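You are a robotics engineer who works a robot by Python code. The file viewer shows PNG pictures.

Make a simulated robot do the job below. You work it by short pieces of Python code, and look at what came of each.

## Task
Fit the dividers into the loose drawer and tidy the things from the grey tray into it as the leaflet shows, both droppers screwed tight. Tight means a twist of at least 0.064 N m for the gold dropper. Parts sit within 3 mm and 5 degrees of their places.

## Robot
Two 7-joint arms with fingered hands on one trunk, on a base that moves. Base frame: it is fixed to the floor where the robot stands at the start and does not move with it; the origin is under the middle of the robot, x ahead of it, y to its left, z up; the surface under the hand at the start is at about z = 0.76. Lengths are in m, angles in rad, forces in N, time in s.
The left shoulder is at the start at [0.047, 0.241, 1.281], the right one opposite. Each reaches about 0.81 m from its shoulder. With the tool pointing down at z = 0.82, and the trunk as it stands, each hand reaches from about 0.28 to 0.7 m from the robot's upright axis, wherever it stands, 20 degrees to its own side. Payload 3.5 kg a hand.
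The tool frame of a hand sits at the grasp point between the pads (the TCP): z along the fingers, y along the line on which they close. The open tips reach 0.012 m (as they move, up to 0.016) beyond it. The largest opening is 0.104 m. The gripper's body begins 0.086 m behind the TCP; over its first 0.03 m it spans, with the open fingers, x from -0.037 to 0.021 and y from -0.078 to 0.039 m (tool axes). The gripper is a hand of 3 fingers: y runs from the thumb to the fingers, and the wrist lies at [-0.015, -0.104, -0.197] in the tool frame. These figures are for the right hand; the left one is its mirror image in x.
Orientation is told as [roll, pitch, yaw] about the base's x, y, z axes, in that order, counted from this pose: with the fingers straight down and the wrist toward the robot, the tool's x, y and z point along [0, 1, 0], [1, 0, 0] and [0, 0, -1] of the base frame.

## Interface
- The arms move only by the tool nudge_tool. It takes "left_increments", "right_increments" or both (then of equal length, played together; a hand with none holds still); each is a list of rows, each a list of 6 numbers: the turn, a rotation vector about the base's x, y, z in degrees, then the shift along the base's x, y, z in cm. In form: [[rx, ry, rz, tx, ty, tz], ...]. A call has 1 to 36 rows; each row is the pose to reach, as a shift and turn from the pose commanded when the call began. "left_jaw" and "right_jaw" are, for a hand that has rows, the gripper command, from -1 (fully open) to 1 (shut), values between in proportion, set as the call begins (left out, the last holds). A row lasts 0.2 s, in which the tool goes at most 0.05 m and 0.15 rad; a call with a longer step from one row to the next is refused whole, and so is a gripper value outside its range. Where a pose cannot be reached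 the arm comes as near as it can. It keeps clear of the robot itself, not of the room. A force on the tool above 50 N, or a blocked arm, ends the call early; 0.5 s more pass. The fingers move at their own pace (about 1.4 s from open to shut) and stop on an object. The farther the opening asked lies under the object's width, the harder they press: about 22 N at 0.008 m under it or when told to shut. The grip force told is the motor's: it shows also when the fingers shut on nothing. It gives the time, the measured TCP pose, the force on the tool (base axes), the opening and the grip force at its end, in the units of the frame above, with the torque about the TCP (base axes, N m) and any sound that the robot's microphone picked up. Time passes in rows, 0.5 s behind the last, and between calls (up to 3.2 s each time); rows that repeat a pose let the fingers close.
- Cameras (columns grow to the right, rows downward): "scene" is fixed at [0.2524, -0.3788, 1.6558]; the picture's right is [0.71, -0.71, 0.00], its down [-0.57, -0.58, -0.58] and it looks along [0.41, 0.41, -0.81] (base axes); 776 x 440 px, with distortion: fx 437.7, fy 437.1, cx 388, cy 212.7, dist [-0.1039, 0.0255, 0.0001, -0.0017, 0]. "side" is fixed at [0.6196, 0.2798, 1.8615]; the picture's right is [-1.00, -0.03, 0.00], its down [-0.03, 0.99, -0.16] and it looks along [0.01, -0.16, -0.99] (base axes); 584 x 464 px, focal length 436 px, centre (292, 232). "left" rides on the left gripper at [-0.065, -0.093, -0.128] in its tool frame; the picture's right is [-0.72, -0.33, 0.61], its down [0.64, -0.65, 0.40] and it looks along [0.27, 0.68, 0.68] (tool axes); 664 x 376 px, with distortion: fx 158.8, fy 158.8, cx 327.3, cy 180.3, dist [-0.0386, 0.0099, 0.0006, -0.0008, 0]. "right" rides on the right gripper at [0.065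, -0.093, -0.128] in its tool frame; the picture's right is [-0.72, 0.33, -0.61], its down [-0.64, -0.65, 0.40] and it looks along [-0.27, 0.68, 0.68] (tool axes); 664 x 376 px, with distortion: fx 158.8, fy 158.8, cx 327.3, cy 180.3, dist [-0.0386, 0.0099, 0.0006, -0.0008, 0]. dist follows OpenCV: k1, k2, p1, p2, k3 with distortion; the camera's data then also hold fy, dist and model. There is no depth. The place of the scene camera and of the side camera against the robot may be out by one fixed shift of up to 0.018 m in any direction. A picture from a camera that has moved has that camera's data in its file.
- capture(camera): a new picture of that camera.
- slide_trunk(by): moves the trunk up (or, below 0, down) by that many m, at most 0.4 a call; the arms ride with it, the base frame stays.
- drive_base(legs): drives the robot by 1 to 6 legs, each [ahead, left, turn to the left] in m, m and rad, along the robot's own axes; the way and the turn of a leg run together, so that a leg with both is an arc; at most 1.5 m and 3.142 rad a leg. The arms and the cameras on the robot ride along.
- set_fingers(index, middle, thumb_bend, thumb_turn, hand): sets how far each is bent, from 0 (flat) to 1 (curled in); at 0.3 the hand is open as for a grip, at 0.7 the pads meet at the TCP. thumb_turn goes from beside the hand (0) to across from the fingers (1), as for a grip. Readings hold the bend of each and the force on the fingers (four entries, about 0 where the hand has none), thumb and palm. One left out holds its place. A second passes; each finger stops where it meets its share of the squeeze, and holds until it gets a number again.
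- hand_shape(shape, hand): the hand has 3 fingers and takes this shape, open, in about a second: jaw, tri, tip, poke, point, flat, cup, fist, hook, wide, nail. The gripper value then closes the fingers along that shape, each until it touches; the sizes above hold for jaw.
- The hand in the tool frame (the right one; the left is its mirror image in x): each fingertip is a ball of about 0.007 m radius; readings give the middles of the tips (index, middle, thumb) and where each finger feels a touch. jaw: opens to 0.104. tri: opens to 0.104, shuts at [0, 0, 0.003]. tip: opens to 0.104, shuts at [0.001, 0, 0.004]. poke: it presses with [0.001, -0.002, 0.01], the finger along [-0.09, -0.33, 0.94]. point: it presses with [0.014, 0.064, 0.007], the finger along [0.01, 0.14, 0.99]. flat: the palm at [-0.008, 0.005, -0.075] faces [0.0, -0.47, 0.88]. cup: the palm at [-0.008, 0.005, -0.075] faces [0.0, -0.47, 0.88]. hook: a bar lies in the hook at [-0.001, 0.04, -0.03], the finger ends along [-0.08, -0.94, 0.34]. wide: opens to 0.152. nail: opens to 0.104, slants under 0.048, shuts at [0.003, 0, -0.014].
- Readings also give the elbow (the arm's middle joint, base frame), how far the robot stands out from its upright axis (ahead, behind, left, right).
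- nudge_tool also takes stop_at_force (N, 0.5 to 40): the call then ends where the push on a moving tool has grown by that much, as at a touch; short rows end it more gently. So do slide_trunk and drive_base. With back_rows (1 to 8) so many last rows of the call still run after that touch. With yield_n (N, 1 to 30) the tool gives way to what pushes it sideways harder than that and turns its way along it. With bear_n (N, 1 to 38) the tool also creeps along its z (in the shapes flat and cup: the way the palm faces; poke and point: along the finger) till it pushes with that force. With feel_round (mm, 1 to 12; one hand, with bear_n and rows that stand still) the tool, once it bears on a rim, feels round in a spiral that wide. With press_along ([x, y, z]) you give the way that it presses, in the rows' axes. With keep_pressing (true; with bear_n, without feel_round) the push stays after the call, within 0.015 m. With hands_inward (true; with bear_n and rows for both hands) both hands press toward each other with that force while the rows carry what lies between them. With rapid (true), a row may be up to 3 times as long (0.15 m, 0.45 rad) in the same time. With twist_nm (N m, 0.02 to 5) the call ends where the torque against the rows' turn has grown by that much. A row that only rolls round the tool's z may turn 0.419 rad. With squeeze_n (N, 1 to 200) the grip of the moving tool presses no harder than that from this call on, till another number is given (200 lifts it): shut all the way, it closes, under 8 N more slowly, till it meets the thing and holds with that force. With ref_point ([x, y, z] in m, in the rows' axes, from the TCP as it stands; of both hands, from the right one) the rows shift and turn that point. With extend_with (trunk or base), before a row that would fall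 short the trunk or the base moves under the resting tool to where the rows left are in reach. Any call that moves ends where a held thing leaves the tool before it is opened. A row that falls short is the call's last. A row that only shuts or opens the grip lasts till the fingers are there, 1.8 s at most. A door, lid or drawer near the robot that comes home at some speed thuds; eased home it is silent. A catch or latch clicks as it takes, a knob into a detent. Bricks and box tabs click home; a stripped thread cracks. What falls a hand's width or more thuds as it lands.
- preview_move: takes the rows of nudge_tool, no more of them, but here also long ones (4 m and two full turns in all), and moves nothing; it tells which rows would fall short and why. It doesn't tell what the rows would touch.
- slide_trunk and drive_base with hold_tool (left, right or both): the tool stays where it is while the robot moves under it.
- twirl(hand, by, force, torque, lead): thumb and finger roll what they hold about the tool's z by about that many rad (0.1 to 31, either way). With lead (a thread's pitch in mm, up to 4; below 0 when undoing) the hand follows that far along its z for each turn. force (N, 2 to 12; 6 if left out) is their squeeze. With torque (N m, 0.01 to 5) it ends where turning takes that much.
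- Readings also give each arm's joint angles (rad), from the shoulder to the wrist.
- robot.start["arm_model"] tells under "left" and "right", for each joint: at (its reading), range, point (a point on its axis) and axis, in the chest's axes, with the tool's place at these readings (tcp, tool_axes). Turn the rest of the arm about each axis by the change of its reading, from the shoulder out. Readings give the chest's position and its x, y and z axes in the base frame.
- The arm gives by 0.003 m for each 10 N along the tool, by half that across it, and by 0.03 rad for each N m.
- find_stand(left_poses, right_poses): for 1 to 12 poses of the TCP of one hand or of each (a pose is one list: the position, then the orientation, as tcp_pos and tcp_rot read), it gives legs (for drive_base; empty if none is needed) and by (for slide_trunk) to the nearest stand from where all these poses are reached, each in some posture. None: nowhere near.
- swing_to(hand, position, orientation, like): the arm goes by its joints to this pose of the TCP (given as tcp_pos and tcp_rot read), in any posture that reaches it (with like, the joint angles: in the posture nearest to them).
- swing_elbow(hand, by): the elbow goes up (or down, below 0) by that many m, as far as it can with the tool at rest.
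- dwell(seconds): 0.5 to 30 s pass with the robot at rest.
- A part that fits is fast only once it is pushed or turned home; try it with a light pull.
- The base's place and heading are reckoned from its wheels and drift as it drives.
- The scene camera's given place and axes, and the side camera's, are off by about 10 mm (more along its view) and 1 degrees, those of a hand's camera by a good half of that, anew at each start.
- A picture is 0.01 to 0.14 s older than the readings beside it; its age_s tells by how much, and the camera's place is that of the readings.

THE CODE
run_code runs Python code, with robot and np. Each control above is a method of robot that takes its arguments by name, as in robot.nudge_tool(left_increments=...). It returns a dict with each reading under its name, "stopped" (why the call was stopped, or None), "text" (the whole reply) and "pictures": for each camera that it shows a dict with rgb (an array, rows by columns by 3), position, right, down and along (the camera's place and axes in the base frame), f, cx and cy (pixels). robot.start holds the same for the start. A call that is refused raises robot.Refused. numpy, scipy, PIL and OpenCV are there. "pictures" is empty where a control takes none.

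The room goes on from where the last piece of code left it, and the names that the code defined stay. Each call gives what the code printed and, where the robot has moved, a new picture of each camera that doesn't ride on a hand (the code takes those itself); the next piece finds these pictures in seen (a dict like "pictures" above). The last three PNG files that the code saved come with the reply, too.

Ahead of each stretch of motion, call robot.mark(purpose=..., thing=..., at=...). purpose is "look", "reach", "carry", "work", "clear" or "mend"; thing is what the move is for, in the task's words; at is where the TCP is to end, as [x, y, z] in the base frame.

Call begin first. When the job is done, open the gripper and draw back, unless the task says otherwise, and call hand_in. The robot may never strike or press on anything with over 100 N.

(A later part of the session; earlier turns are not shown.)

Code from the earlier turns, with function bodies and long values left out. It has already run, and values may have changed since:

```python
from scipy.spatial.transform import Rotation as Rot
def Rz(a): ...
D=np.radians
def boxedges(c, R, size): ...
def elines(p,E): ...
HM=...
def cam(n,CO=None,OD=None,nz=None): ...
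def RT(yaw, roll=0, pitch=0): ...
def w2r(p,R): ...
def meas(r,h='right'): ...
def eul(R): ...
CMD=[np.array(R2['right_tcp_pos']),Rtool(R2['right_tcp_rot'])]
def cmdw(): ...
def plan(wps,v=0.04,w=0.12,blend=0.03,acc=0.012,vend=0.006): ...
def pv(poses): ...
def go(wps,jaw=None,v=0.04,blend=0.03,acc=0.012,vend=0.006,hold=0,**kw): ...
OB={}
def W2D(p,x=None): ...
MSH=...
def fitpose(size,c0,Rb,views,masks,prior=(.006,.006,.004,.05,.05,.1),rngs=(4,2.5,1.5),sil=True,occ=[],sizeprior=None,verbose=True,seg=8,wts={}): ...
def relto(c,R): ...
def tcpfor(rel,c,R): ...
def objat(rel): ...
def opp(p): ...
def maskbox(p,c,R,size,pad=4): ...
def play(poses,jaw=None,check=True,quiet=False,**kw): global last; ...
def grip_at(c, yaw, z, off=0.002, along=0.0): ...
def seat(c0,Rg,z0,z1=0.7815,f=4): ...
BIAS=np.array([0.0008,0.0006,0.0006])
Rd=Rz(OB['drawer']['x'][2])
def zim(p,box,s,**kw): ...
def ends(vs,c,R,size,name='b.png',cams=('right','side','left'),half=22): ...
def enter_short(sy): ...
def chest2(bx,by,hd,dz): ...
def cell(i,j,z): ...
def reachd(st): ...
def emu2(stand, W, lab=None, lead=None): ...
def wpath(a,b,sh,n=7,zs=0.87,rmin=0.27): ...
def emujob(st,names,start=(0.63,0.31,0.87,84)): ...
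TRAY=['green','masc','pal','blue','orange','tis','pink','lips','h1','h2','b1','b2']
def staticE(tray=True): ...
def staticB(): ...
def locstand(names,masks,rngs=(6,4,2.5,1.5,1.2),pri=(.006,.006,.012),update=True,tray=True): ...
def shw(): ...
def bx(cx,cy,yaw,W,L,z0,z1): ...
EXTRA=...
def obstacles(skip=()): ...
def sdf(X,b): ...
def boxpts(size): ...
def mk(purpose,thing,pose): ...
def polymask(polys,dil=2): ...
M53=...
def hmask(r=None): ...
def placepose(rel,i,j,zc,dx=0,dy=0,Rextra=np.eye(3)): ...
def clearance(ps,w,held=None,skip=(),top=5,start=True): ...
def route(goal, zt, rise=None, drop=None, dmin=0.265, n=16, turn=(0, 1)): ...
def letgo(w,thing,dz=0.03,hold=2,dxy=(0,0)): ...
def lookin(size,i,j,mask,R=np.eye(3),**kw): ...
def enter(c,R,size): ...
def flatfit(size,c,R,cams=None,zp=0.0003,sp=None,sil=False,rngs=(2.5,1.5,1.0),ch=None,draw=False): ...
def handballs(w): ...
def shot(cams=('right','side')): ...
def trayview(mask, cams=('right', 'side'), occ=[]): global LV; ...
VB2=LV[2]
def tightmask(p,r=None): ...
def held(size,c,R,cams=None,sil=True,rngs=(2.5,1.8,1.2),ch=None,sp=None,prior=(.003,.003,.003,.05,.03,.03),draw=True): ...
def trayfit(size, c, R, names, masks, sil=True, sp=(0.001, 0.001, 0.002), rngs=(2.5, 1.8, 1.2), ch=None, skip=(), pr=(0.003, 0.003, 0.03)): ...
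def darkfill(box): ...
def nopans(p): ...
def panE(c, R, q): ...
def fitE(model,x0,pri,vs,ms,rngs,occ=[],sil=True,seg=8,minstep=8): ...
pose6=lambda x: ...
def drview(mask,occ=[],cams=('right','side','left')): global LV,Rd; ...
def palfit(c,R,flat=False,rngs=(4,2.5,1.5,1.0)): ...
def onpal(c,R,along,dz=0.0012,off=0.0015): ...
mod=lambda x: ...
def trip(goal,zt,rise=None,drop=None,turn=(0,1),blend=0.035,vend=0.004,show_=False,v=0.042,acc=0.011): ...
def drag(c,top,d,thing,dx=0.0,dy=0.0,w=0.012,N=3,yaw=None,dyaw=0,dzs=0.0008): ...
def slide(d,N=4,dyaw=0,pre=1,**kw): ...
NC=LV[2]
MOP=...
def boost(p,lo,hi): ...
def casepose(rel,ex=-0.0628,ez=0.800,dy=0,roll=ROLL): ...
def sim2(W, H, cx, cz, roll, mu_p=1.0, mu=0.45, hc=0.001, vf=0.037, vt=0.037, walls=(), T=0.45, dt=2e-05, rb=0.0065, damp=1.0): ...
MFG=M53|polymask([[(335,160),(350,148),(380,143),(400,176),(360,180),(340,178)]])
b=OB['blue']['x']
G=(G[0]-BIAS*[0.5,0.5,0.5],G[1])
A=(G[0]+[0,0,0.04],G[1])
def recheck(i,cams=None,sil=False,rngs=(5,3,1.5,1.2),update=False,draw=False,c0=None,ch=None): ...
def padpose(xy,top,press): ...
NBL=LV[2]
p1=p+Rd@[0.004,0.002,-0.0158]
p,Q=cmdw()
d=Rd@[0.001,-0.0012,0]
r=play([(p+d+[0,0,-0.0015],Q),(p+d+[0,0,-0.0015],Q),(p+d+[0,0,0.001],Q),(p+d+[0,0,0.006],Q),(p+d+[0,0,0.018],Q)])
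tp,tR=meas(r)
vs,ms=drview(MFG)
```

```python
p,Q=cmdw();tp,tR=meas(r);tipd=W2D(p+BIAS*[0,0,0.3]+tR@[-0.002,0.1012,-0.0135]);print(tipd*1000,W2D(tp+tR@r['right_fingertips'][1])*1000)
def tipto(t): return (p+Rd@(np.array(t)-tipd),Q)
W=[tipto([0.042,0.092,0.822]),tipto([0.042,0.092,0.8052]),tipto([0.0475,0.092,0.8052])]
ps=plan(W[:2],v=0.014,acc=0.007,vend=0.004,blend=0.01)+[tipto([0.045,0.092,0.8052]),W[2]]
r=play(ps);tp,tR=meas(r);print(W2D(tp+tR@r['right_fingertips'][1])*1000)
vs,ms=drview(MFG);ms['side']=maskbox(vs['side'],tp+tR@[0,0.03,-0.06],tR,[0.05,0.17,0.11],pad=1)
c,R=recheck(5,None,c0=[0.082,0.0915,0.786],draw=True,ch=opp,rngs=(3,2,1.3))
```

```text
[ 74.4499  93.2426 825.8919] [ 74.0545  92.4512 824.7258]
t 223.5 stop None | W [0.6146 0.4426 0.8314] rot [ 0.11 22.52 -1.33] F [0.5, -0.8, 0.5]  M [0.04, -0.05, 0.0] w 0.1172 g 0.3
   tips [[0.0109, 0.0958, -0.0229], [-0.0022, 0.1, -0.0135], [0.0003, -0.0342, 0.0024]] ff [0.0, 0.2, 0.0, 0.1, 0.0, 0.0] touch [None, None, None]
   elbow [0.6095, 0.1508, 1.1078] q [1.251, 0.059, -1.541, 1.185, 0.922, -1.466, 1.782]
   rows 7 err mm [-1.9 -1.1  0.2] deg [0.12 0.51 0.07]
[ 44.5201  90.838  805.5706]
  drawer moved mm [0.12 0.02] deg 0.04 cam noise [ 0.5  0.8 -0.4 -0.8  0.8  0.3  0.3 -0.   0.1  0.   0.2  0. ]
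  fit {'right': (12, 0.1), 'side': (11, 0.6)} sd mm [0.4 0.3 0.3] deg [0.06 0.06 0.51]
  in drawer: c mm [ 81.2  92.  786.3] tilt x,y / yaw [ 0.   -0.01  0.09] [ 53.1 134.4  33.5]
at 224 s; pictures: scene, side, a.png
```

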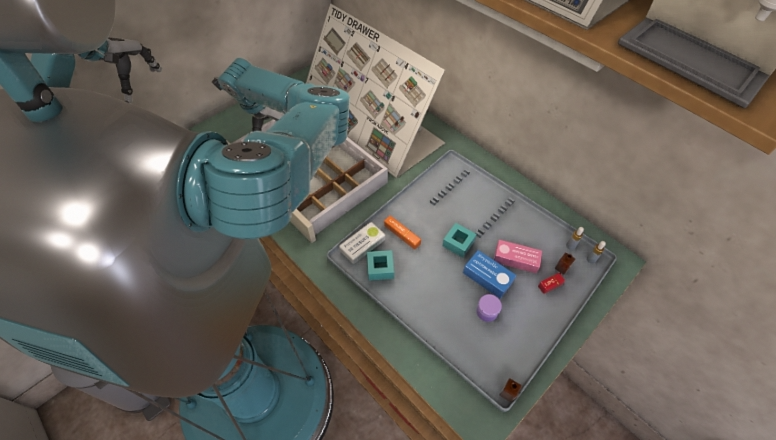

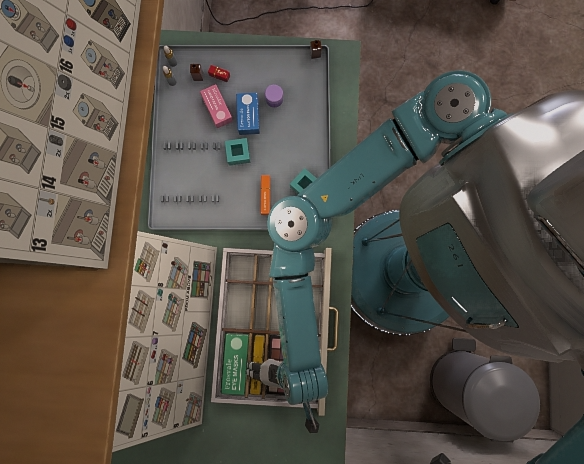

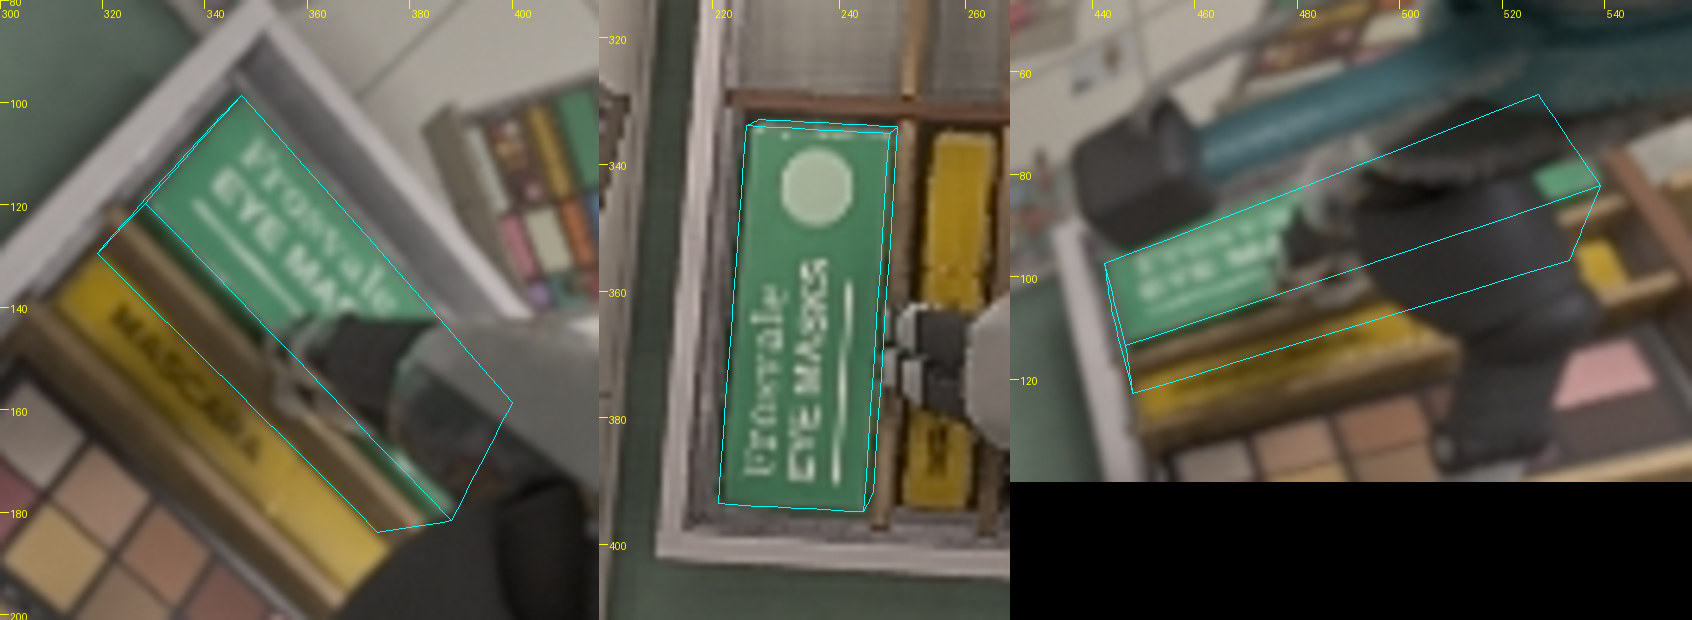

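```python
p,Q=cmdw();d=Rd@[0.0014,0,0];p1=p+Rd@[-0.002,0,0.006]
keep=list(CMD);CMD[:]=w2r(p1,Q)
ps=plan(route(A,0.872,rise=0.865,drop=0.84,turn=(0.08,0.7)),v=0.042,w=0.135,blend=0.025,vend=0.008,acc=0.011);CMD[:]=keep
ps=[(p+d,Q),(p+d,Q),(p1,Q)]+ps
print(len(ps),'leaflet',min(sdf(np.array([q+Q_@[-0.011,0.11,-0.015] for q,Q_ in ps]),EXTRA['leaflet'])), A[0])
mk('reach','blue cotton pad box',G)
r=play(ps)
vs,ms=drview(MFG,cams=('side','left'))
for cams in[('side',),('left',),None]: c,R=recheck(5,cams,c0=[0.0825,0.092,0.786],draw=cams is None,ch=opp,rngs=(2.5,1.5,1.2),update=cams is None)
recheck(6,None,sil=True,ch=opp,rngs=(2.5,1.5));recheck(8,None,sil=True,rngs=(2.5,1.5))
```

```text
23 leaflet 0.07291802452213346 [ 0.7474 -0.1854  0.8349]
t 228.6 stop None | W [ 0.7473 -0.1854  0.8357] rot [0.17 0.63 4.69] F [-0.3, 0.4, 0.0]  M [-0.01, 0.0, -0.03] w 0.1172 g 0.0
   tips [[0.0109, 0.0958, -0.0229], [-0.0022, 0.1, -0.0135], [0.0003, -0.0342, 0.0024]] ff [0.0, 0.1, 0.0, 0.1, 0.1, 0.0] touch [None, None, None]
   elbow [0.4955, -0.2868, 1.2542] q [1.093, 1.876, -1.92, 1.895, 0.127, -0.326, 1.738]
   rows 23 err mm [-0.1  0.   0.8] deg [ 0.12  0.64 -0.18]
  drawer moved mm [-0.05  0.08] deg -0.01 cam noise [ 0.6  1.1  0.  -0.3  0.2 -0.6]
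  fit {'side': (27, 0.22)} sd mm [0.3 0.5 0.3] deg [0.06 0.06 0.42]
  in drawer: c mm [ 80.9  92.2 786.2] tilt x,y / yaw [ 0.   -0.01  0.16] [ 53.1 134.4  33.5]
  fit {'left': (26, 0.36)} sd mm [0.5 0.3 0.3] deg [0.06 0.06 0.55]
  in drawer: c mm [ 80.   91.5 786.3] tilt x,y / yaw [-0.   -0.01  0.54] [ 53.1 134.4  33.5]
  fit {'side': (26, 0.18), 'left': (26, 0.52)} sd mm [0.3 0.3 0.3] deg [0.06 0.06 0.36]
  in drawer: c mm [ 80.9  91.7 786.3] tilt x,y / yaw [-0.   -0.02  0.31] [ 53.1 134.4  33.5]
  fit {'side': (16, 0.38), 'left': (12, 0.12)} sd mm [0.3 0.4 0.3] deg [0.06 0.06 0.38]
  in drawer: c mm [ 30.   91.9 779.8] tilt x,y / yaw [ 0.   -0.   -0.78] [ 22.6 133.6  20.2]
  fit {'side': (11, 0.14), 'left': (17, 0.08)} sd mm [0.2 0.3 0.3] deg [0.06 0.06 0.29]
  in drawer: c mm [-84.6  91.7 778.5] tilt x,y / yaw [ 0.   -0.   -0.04] [ 45.  133.5  18. ]
at 229 s; pictures: scene, side, a.png
```

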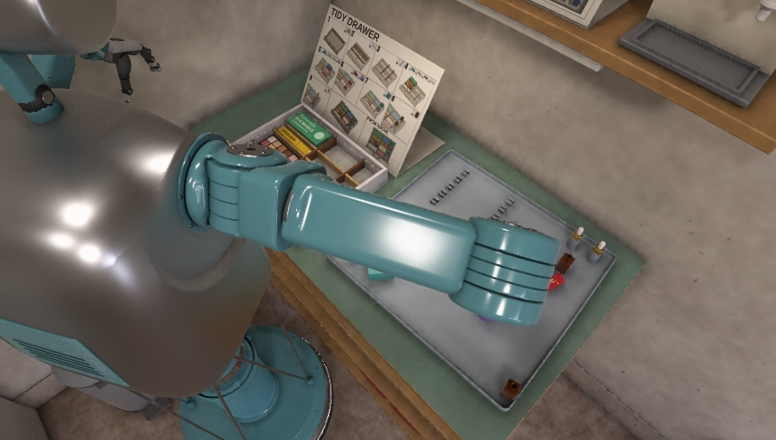

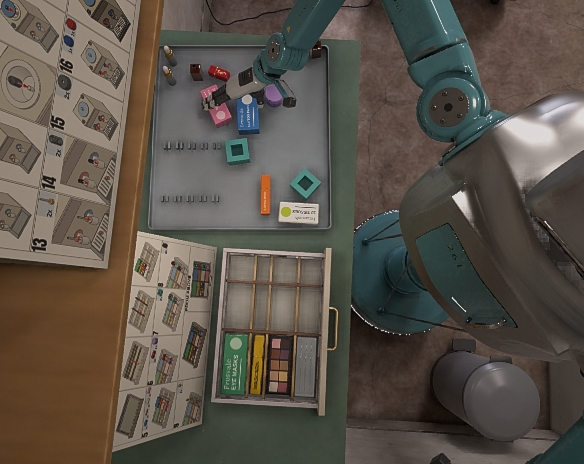

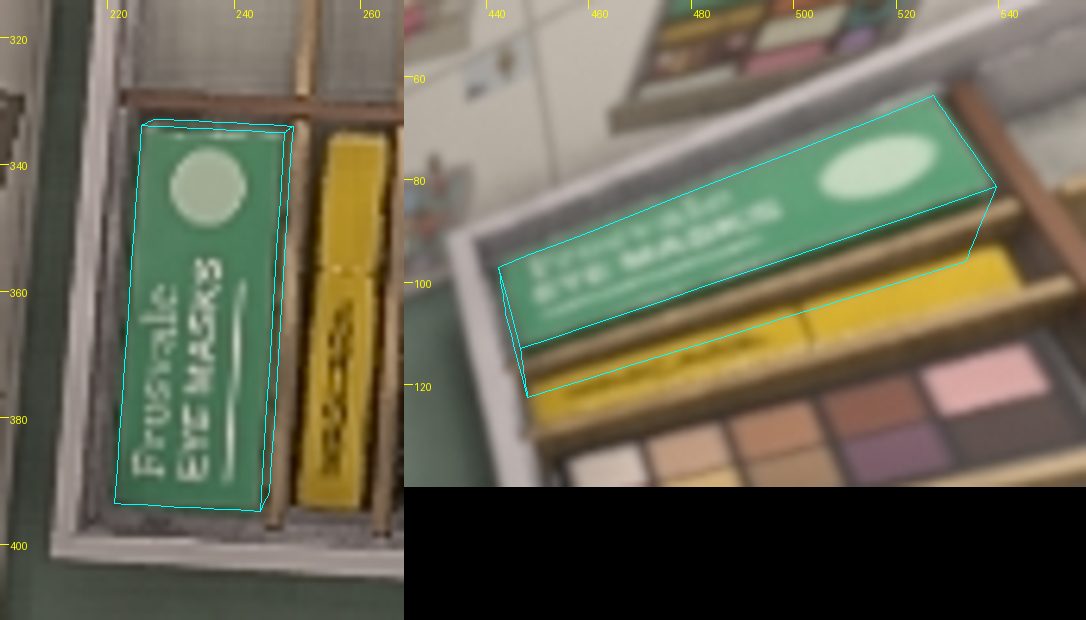

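```python
def handballs(w):
    yt=w/2+0.0065;caps=[];sl=D(np.interp(w,[0.01,0.06,0.104],[57,26,0]))
    for x in(0.007,-0.011):
        t=np.array([x,yt,0.004]);dip=t+0.02*np.array([0,np.sin(sl),-np.cos(sl)]);kn=np.array([x,max(0.045,0.038+0.45*yt),-0.04])
        nl=t+[0,0.0035*np.cos(sl)-0.007*np.sin(sl)+0.003,0.0065]
        caps+=[(t,dip,0.007,0.009),(dip,kn,0.009,0.010),(kn,np.array([x,0.035,-0.075]),0.010,0.012),(nl+[0.003,0,0],nl-[0.003,0,0],0.002,0.002)]
    k2=np.array([0,-yt*0.5-0.02,-0.05]);t=np.array([0,-yt-0.001,0.003]);nl=t+[0,-0.004,0.008]
    caps+=[(t,k2,0.0075,0.013),(nl+[0.003,0,0],nl-[0.003,0,0],0.002,0.002),(k2,np.array([0,-0.035,-0.1]),0.013,0.02),(np.array([-0.012,-0.05,-0.135]),np.array([-0.003,0.02,-0.095]),0.034,0.025),(np.array([0.065,-0.093,-0.135]),np.array([0.066,-0.093,-0.135]),0.024,0.024)]
    return np.array([np.r_[a+t*(b-a),r0+t*(r1-r0)] for a,b,r0,r1 in caps for t in np.linspace(0,1,max(2,int(np.linalg.norm(b-a)/0.004)))])
cb,Rb,BS=trayfit((0.0533,0.0997,0.032),b[:2],Rz(b[2]),[NBL+'r','g6_side','s2_scene',NC+'r'],{NBL+'r':MFG,NC+'r':MOP},skip=('blue',),sil=False,rngs=(2,1.3))
pk=OB['pink']['x'];cpk,Rpk,PKS=trayfit((0.0452,0.1001,0.028),pk[:2],Rz(pk[2]),[NBL+'r','g6_side','s2_scene',VB2+'r'],{NBL+'r':MFG,VB2+'r':MSH},skip=('pink',),sil=False,rngs=(2,1.3))
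for al in(0,-0.008,-0.012,-0.016,-0.02):
    G=grip_at(cb,np.degrees(b[2]),0.7955,off=-0.0005,along=al);print(al,end='');clearance([(G[0]+[0,0,0.02],G[1]),G],0.061,start=False,top=4)
p=cam(NBL+'r');zim(p,(230,110,420,300),6,lines=elines(p,boxedges(cb,Rb,BS)+boxedges(cpk,Rpk,PKS)),gam=0.8).save('a.png')
```

```text
c [ 747.2 -186.3  783. ] yaw 5.02 size [53.4 99.6 32.1] sd [0.3 0.2 5.1 0.3 0.5 0.5] {'v65_r': (30, 0.11), 'g6_side': (14, 0.17), 's2_scene': (24, 0.14), 'v55_r': (6, 0.09)}
  c [ 830.7 -204.7  780.8] yaw 27.08 size [45.6 99.7 27.7] sd [0.3 0.2 6.9 0.4 0.4 0.3] {'v65_r': (12, 0.13), 'g6_side': (14, 0.09), 's2_scene': (22, 0.14), 'v29_r': (15, 0.15)}
0  clearance [('hand/pink', -2.5, 1), ('hand/blue', 2.9, 1), ('hand/tray', 15.5, 1), ('hand/jar', 16.7, 1)]
-0.008  clearance [('hand/pink', 0.1, 1), ('hand/blue', 2.9, 1), ('hand/jar', 9.8, 1), ('hand/jar2', 11.6, 1)]
-0.012  clearance [('hand/pink', 1.3, 1), ('hand/blue', 2.9, 1), ('hand/jar', 6.8, 1), ('hand/jar2', 8.0, 1)]
-0.016  clearance [('hand/pink', 2.6, 1), ('hand/blue', 2.9, 1), ('hand/jar', 4.3, 1), ('hand/jar2', 4.6, 1)]
-0.02  clearance [('hand/jar2', 1.7, 1), ('hand/jar', 2.6, 1), ('hand/blue', 2.9, 1), ('hand/pink', 3.9, 1)]
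at 229 s; pictures: a.png
```

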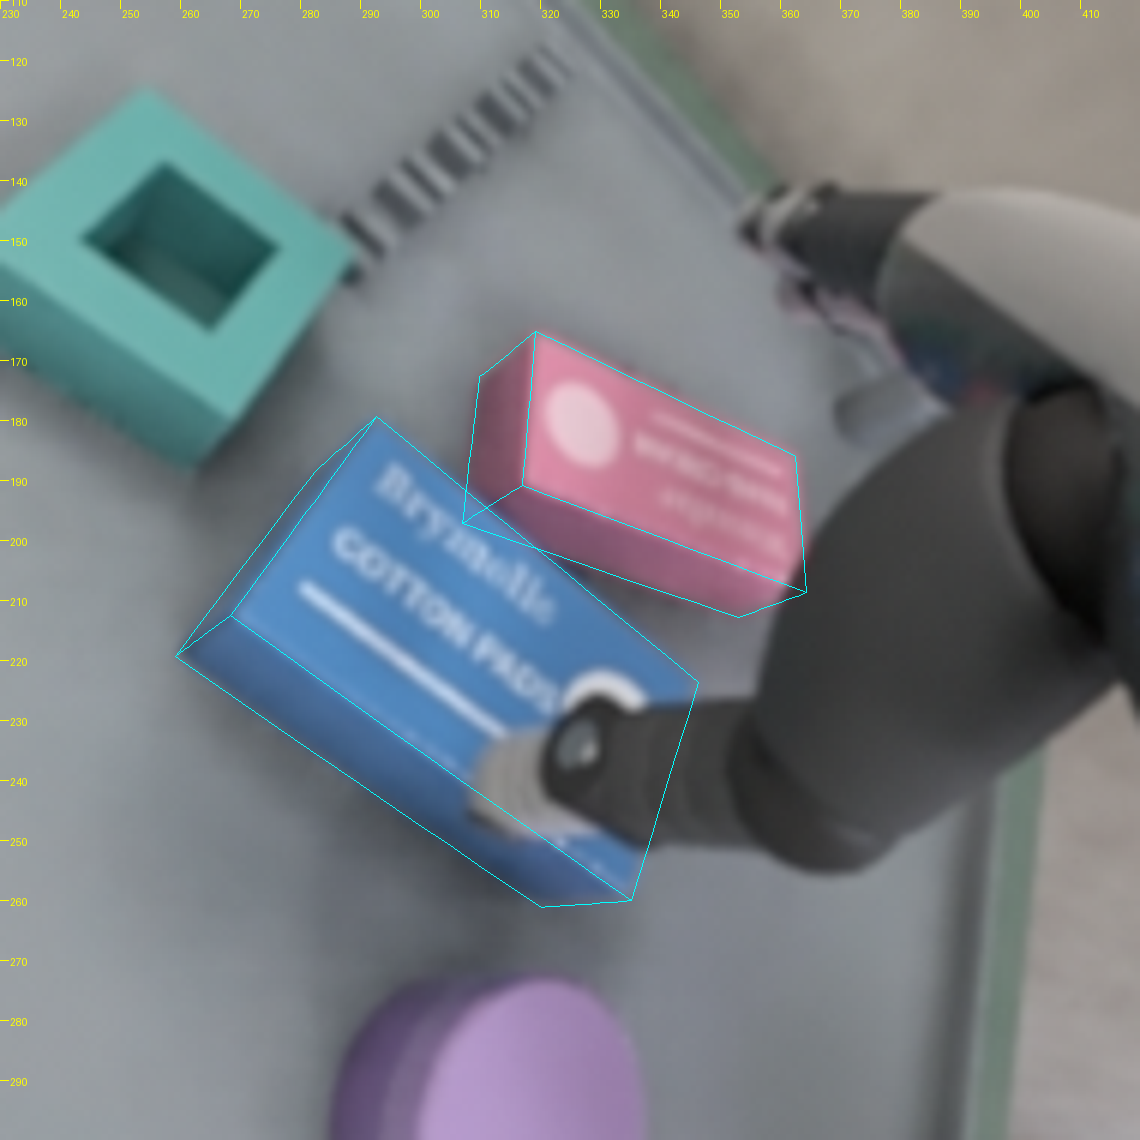

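```python
OB['blue']['x'][:3]=[cb[0],cb[1],D(5.0)];OB['pink']['x'][:7]=[cpk[0],cpk[1],D(27.1),0.0455,0.0998,0.767,0.7948]
G=grip_at(cb,5.0,0.7955,off=-0.0005,along=-0.017);G=(G[0]-[0,0,0.0003],G[1]);p,Q=cmdw()
zs=[0.832,0.828,0.824,0.820,0.816,0.811,0.806,0.801,0.7972,G[0][2]]
ps=[(np.r_[p[:2]+(G[0]-p)[:2]*min(1,(i+1)/4),z],G[1]) for i,z in enumerate(zs)]
r=play(ps,jaw=0.061,stop_at_force=2.5)
vs,ms=trayview(M53|HM['right'],occ=[(cb,Rb,BS)]);p=vs['right'];zim(p,(240,130,420,300),6,lines=elines(p,boxedges(cb,Rb,BS)+boxedges(cpk,Rpk,PKS)),gam=0.8).save('a.png')
```

```text
t 231.0 stop None | W [ 0.7474 -0.2041  0.796 ] rot [0.17 0.63 4.69] F [0.1, 0.6, 0.5]  M [0.02, -0.05, 0.0] w 0.0626 g 0.1
   tips [[0.0054, 0.0364, 0.0044], [-0.0102, 0.0383, 0.0036], [-0.0002, -0.0392, 0.0025]] ff [0.0, 0.0, 0.1, 0.0, 0.0, 0.1] touch [None, None, None]
   elbow [0.5015, -0.282, 1.2268] q [1.347, 1.806, -2.234, 1.749, -0.108, -0.272, 1.943]
   rows 10 err mm [-0.8 -0.8  0.8] deg [ 0.12  0.64 -0.31]
odo [0.17 1.08 1.4 ] sd [0.54 0.54 0.92] nz [ 0.6  0.4 -0.2 -0.7  0.3 -0.1] [(103, 0.13)]
at 231 s; pictures: scene, side, a.png
```

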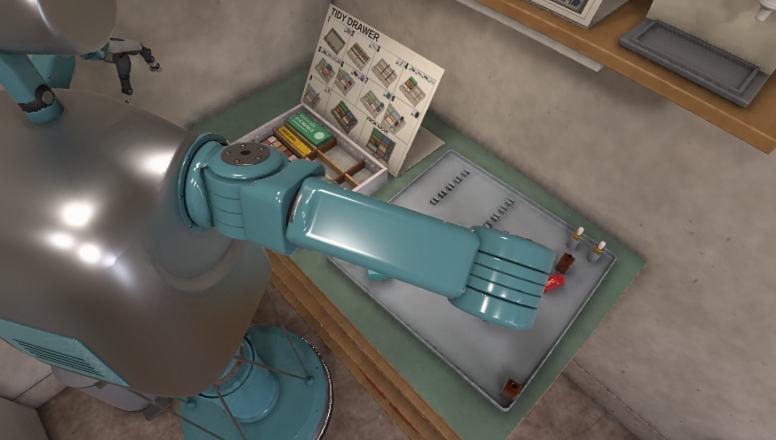

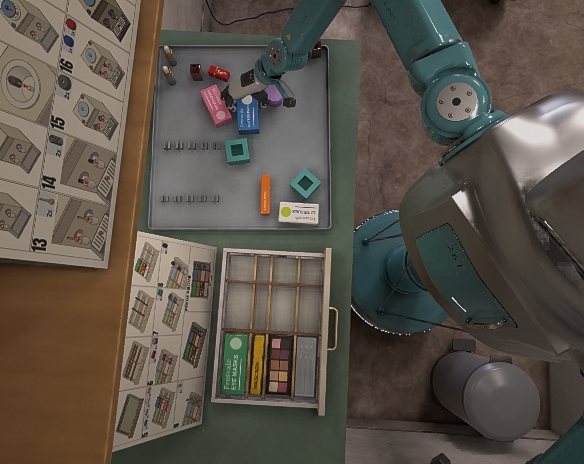

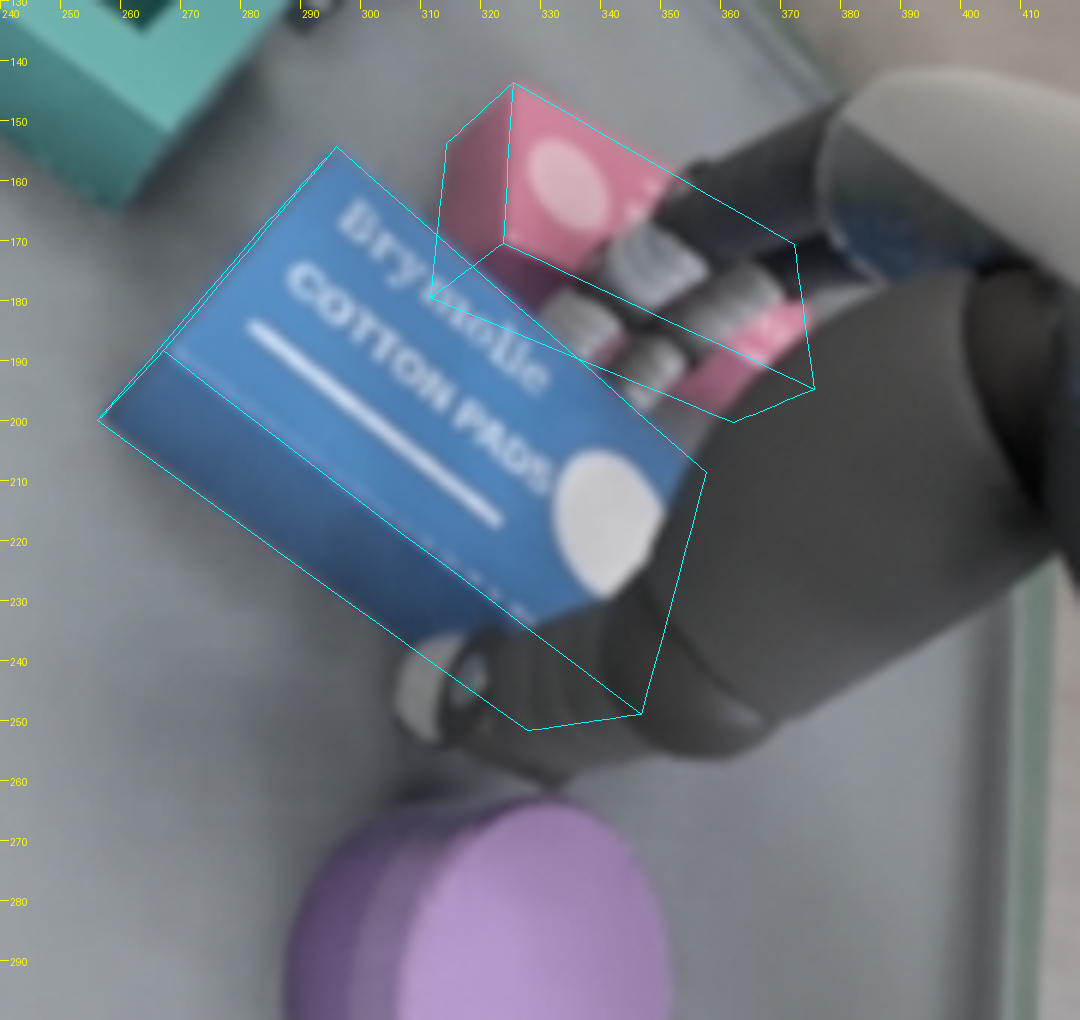

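```python
r=play([G]*3,jaw=0.0,squeeze_n=10)
vs,ms=trayview(M53,occ=[(cb,Rb,BS)])
c,R,sz=fitpose(BS,cb,Rb,vs,ms,prior=(.003,.002,.0005,.005,.005,.03),rngs=(3,2,1.3),sil=False);print((c*1000).round(1),np.degrees(Rot.from_matrix(R).as_euler('xyz')).round(2))
rel=relto(c,R);print(rel[0]*1000);TRAY.remove('blue')
if min(r['right_finger forces'][0],r['right_finger forces'][1],r['right_finger forces'][4])>1.5:
    P=placepose(rel,0,1,0.832,dx=0.001)
    ps=trip(P,0.872,rise=0.85,drop=0.868,vend=0.005,v=0.038,acc=0.009)
    clearance(ps,0.05,held=(rel,BS),top=5)
    mk('carry','blue cotton pad box',placepose(rel,0,1,0.815))
    r=play(ps)
    c,R=objat(rel);vs,ms=drview(M53,[(c,R,BS)]);c,R=held(BS,c,R,sil=False,rngs=(5,3,2,1.3))
```

```text
t 232.4 stop None | W [ 0.7473 -0.2043  0.796 ] rot [0.17 0.63 4.69] F [0.2, 0.3, 0.6] [0.09, -0.1, 0.19] M [-0.03, 0.0, 0.02] w 0.0474 g 9.9
   tips [[0.0058, 0.0292, 0.0042], [-0.0112, 0.0297, 0.0038], [-0.0004, -0.0335, 0.003]] ff [6.1, 3.4, 0.0, 0.0, 9.5, 0.0] touch [[0.0065, 0.0249, 0.0038], [-0.0106, 0.0243, 0.0038], [0.0002, -0.0295, 0.0022]]
   elbow [0.5015, -0.282, 1.2268] q [1.347, 1.808, -2.234, 1.749, -0.108, -0.272, 1.943]
   rows 3 err mm [-0.9 -1.   0.8] deg [ 0.12  0.64 -0.31]
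odo [0.2  1.07 1.37] sd [0.54 0.54 0.92] nz [ 0.5  0.3 -0.3 -0.7  0.3 -0.1] [(103, 0.13)]
  fit {'right': (23, 0.07), 'side': (9, 0.28)} sd mm [0.3 0.2 0.4] deg [0.28 0.24 0.44]
[ 744.2 -186.5  782.8] [-0.04 -0.08  3.96]
[17.1176 -2.4585 12.4433]
  dmin 0.262 rows 19 xmax 0.75 every row is in reach
  clearance [('held/tray', 1.8, 1), ('hand/pink', 7.0, 1), ('held/wall1', 7.1, 19), ('hand/jar2', 7.6, 1), ('hand/jar', 8.4, 1), ('hand/leaflet', 53.5, 19)]
t 236.5 stop None | W [0.7493 0.288  0.8457] rot [ 0.34  0.8  -0.41] F [1.0, -0.6, -0.2]  M [-0.02, -0.01, 0.01] w 0.0464 g 9.5
   tips [[0.0058, 0.0292, 0.0042], [-0.0115, 0.0294, 0.004], [-0.0008, -0.0339, 0.0028]] ff [6.0, 3.4, 0.0, 0.1, 9.4, 0.0] touch [[0.0066, 0.0247, 0.0036], [-0.0106, 0.025, 0.004], [-0.0013, -0.029, 0.0029]]
   elbow [0.6608, -0.0004, 1.1071] q [1.187, 0.597, -1.538, 1.703, 0.504, -1.508, 1.803]
   rows 19 err mm [-0.8  0.3  1.3] deg [ 0.31  0.72 -0.02]
  drawer moved mm [ 0.06 -0.06] deg 0.01 cam noise [-0.3  0.6  0.1 -0.9  0.1 -0.4  0.5  1.2 -0.1 -0.4  0.2 -0.5]
  fit {'right': (23, 0.21), 'side': (5, 0.22), 'left': (46, 0.18)} sd mm [0.4 0.2 0.5] deg [0.62 0.38 0.43]
  in drawer: c mm [ 83.4 -41.5 831.4] tilt x,y / yaw [-0.97  1.16  1.12] [53.4 99.6 32.1]
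at 237 s; pictures: scene, side, a.png
```

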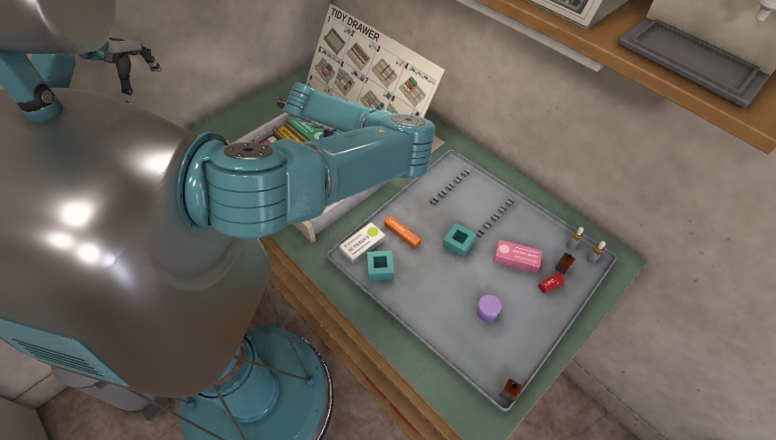

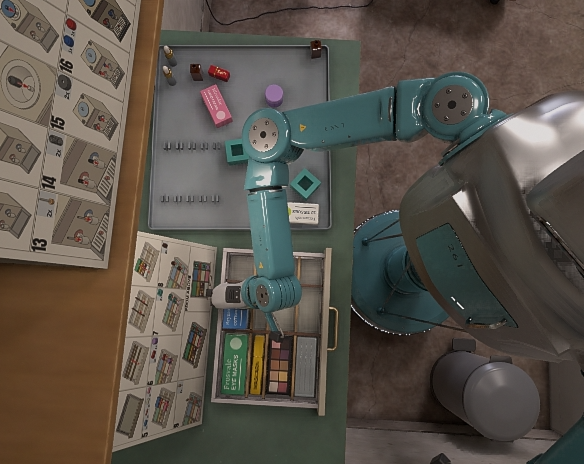

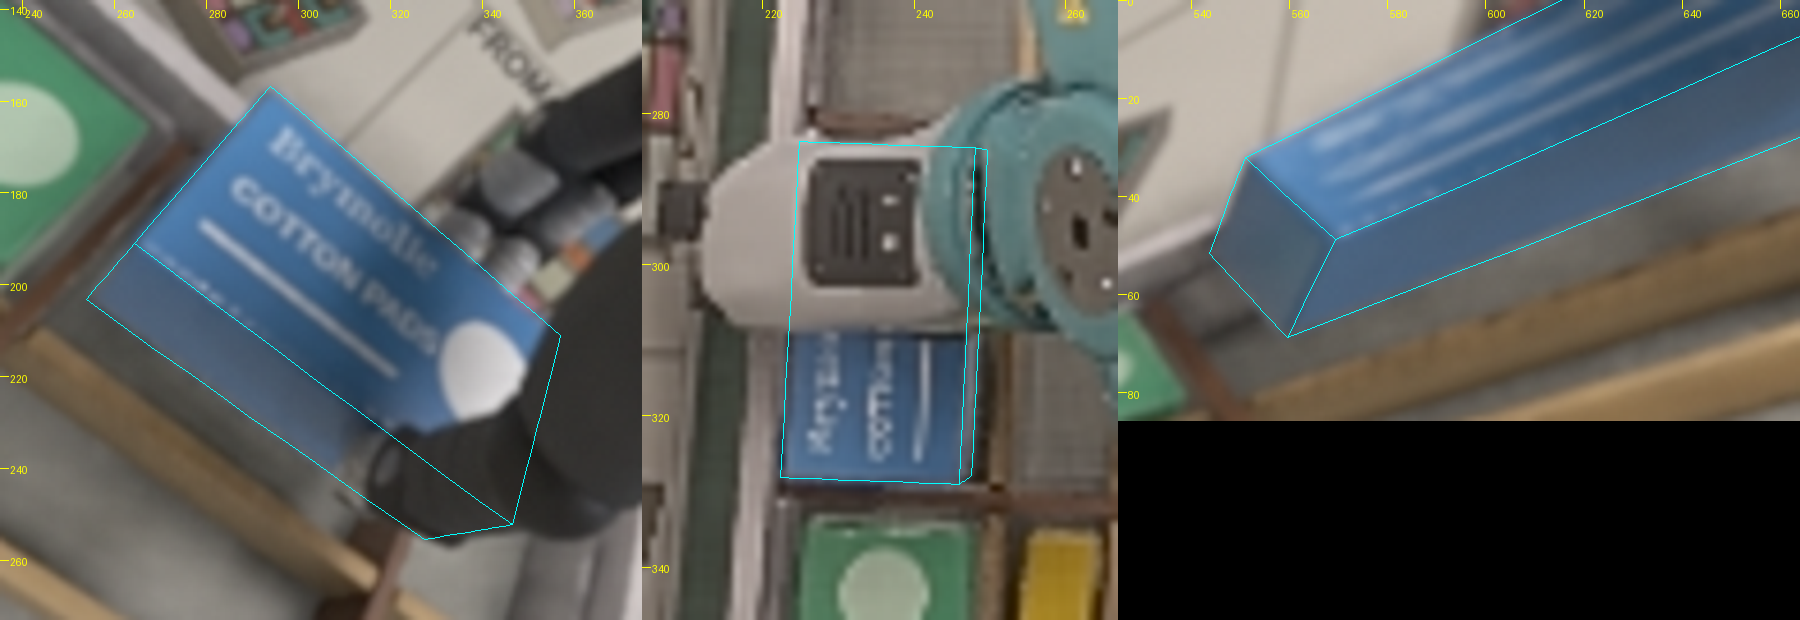

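```python
import inspect
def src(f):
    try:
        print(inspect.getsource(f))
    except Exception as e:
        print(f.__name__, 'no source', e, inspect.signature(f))
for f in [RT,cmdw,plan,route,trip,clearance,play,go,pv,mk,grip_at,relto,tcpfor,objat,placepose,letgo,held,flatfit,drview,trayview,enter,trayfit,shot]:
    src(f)
print(c,R,BS,BIAS,CMD)
```

```text
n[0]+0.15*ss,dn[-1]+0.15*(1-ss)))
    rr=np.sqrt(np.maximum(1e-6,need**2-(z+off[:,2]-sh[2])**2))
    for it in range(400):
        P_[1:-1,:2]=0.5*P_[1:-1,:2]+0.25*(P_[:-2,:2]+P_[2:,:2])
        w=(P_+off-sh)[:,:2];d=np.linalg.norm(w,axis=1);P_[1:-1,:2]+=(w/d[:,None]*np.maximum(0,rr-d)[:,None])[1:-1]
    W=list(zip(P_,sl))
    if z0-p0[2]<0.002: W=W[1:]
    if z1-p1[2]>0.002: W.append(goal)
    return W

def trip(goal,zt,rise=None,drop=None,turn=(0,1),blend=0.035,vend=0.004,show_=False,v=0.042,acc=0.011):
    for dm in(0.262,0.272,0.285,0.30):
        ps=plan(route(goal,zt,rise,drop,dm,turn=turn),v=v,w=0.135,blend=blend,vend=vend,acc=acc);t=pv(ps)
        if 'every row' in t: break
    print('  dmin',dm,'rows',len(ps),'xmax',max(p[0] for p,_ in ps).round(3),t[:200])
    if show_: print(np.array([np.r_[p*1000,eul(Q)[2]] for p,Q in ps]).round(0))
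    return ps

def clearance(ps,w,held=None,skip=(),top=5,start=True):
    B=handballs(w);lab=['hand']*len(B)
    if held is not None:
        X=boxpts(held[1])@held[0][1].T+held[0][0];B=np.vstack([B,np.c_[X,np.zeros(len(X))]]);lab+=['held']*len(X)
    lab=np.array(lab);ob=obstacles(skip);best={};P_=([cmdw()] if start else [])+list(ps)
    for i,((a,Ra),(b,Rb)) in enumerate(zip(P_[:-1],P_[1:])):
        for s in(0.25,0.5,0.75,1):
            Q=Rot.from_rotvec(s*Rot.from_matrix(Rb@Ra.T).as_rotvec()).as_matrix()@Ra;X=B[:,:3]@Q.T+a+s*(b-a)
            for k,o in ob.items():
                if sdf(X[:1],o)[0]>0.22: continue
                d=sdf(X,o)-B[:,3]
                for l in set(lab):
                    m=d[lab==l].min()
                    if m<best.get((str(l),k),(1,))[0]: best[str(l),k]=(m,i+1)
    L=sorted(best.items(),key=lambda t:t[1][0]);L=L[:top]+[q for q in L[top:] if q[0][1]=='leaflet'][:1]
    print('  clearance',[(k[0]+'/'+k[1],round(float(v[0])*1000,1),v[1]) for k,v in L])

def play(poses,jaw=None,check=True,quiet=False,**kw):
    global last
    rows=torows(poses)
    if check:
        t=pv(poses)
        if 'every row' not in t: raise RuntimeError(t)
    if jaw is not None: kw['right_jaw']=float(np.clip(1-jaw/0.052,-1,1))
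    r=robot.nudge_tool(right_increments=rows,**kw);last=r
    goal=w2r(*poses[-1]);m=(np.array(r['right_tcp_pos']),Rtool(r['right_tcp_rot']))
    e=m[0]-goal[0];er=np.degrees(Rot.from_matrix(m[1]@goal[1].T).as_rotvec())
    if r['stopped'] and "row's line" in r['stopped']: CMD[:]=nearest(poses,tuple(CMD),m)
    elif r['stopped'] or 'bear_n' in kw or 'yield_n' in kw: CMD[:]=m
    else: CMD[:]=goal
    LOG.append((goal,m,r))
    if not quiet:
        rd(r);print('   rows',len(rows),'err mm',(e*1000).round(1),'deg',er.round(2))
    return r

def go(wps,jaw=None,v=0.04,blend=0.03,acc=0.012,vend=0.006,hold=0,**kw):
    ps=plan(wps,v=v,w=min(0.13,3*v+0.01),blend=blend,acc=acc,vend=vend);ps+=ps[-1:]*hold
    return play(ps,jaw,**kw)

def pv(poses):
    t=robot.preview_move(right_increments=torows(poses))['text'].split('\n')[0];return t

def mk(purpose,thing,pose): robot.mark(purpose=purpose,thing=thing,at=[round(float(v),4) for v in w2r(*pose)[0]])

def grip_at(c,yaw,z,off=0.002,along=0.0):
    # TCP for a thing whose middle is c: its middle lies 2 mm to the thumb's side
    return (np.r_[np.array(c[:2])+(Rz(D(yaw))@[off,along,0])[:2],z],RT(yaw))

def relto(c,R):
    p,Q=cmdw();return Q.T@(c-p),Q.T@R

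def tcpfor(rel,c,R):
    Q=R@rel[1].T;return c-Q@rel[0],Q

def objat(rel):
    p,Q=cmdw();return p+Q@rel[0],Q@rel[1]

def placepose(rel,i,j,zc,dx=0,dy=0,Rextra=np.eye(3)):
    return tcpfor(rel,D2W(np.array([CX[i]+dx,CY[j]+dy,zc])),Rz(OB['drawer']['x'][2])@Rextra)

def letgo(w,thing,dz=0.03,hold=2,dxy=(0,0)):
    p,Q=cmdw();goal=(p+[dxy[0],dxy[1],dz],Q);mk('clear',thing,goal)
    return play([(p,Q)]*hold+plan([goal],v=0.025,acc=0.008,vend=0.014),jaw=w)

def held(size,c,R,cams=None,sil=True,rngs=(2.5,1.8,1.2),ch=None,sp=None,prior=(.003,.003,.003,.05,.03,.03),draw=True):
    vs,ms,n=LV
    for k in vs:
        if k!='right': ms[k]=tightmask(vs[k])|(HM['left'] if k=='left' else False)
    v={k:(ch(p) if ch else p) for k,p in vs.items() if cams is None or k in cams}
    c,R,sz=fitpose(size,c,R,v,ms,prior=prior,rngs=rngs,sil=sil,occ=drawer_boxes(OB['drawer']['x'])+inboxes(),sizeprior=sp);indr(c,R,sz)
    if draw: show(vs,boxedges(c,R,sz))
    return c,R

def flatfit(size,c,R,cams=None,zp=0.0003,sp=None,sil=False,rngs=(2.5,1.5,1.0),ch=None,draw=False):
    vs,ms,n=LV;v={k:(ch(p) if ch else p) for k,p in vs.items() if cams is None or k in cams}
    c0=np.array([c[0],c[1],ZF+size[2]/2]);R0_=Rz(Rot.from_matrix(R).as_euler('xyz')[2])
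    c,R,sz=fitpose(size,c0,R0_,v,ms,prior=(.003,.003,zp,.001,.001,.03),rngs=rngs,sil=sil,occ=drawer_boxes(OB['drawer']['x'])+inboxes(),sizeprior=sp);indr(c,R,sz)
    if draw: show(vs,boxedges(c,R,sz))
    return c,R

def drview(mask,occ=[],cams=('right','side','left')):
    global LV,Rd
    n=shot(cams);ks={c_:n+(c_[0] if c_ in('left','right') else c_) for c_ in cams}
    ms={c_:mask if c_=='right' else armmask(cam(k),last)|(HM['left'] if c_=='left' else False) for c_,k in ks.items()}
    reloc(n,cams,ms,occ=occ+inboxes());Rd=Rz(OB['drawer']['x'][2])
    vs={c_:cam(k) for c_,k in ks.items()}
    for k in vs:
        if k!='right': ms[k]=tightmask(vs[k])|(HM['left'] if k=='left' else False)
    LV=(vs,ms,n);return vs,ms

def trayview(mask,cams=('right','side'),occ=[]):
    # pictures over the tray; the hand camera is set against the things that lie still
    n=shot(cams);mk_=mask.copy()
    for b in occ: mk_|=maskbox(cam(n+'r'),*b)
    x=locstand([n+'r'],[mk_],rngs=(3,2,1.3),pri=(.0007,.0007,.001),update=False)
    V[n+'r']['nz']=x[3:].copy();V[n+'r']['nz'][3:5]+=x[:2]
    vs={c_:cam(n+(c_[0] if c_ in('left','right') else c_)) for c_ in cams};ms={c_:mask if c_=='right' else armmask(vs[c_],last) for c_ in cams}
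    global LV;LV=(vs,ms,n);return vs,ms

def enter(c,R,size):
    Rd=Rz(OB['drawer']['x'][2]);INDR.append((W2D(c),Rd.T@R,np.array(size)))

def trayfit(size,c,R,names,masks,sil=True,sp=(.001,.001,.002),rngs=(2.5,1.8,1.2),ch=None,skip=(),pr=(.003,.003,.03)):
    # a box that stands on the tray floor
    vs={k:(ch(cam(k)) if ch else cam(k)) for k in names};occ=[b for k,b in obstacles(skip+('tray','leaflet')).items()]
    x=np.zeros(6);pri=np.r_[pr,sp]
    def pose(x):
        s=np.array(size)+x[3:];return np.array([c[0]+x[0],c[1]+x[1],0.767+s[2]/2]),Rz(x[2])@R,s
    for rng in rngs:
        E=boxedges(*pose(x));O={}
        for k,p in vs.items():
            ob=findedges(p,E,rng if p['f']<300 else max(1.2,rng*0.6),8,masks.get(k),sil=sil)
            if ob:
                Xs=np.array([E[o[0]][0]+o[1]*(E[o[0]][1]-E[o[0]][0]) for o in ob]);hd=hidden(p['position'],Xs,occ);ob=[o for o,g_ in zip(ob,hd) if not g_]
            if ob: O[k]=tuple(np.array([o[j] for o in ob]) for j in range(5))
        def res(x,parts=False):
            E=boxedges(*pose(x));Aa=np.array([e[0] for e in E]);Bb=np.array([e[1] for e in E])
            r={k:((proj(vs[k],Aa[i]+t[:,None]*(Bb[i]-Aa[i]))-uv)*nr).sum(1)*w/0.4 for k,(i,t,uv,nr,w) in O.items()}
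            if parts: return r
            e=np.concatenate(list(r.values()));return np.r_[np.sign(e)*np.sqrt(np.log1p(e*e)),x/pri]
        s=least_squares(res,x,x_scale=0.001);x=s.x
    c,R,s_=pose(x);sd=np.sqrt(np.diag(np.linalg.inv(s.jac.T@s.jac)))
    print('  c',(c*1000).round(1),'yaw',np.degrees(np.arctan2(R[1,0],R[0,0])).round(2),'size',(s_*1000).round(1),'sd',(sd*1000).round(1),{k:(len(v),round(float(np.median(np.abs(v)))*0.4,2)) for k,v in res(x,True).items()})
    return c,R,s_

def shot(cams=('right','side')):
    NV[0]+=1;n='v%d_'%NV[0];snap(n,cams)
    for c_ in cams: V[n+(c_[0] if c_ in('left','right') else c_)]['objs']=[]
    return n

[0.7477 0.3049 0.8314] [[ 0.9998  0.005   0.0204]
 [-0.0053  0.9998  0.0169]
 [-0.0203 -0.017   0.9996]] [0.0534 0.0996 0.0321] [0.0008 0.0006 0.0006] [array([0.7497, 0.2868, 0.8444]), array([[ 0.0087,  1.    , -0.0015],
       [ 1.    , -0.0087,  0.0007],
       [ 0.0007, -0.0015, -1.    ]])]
at 237 s; pictures: none, as the robot has not moved
```

```python
rel=relto(c,R)
goal=placepose(rel,0,1,0.8153,dx=0.0018)
print(goal[0],eul(goal[1]))
ps=plan([goal],v=0.012,acc=0.005,vend=0.004)
clearance(ps,0.053,held=(rel,BS),top=6)
```

```text
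[0.7504 0.2873 0.8281] [ 1.0131 -1.0785 -1.5385]
  clearance [('hand/wall1', 0.5, 3), ('held/wall4', 2.2, 3), ('held/in3', 6.1, 3), ('held/wall1', 6.3, 3), ('held/in4', 6.4, 3), ('held/in0', 6.6, 3), ('hand/leaflet', 45.2, 3)]
at 237 s; pictures: none, as the robot has not moved
```

```python
goal=placepose(rel,0,1,0.8165,dx=0.0015)
ps=plan([goal],v=0.012,acc=0.005,vend=0.004)
mk('carry','blue box',goal)
r=play(ps)
vs,ms=drview(M53,occ=[objat(rel)+(BS,)])
c,R=held(BS,*objat(rel),sil=False)
```

```text
t 237.5 stop None | W [0.7506 0.2888 0.8301] rot [ 1.38 -0.34 -1.62] F [-0.9, -0.5, -0.3]  M [-0.02, -0.01, -0.04] w 0.0464 g 10.4
   tips [[0.0058, 0.0292, 0.0042], [-0.0115, 0.0294, 0.004], [-0.0008, -0.0339, 0.0028]] ff [5.9, 3.5, 0.0, 0.0, 9.4, 0.1] touch [[0.006, 0.0247, 0.0038], [-0.0109, 0.0256, 0.0037], [-0.0009, -0.0294, 0.0021]]
   elbow [0.6545, -0.0017, 1.0978] q [1.152, 0.588, -1.545, 1.682, 0.454, -1.487, 1.847]
   rows 3 err mm [0.5 1.5 0.8] deg [ 0.38  0.72 -0.07]
  drawer moved mm [-0.04 -0.08] deg 0.0 cam noise [ 0.5  0.2  0.1 -0.6  1.  -0.7  0.5  1.2 -0.1 -0.4  0.1 -0.5]
  fit {'right': (23, 0.2), 'side': (4, 0.35), 'left': (43, 0.15)} sd mm [0.4 0.3 0.5] deg [0.68 0.38 0.44]
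  in drawer: c mm [ 84.7 -42.2 815.8] tilt x,y / yaw [ 0.28  0.04 -0.23] [53.4 99.6 32.1]
at 238 s; pictures: scene, side, a.png
```

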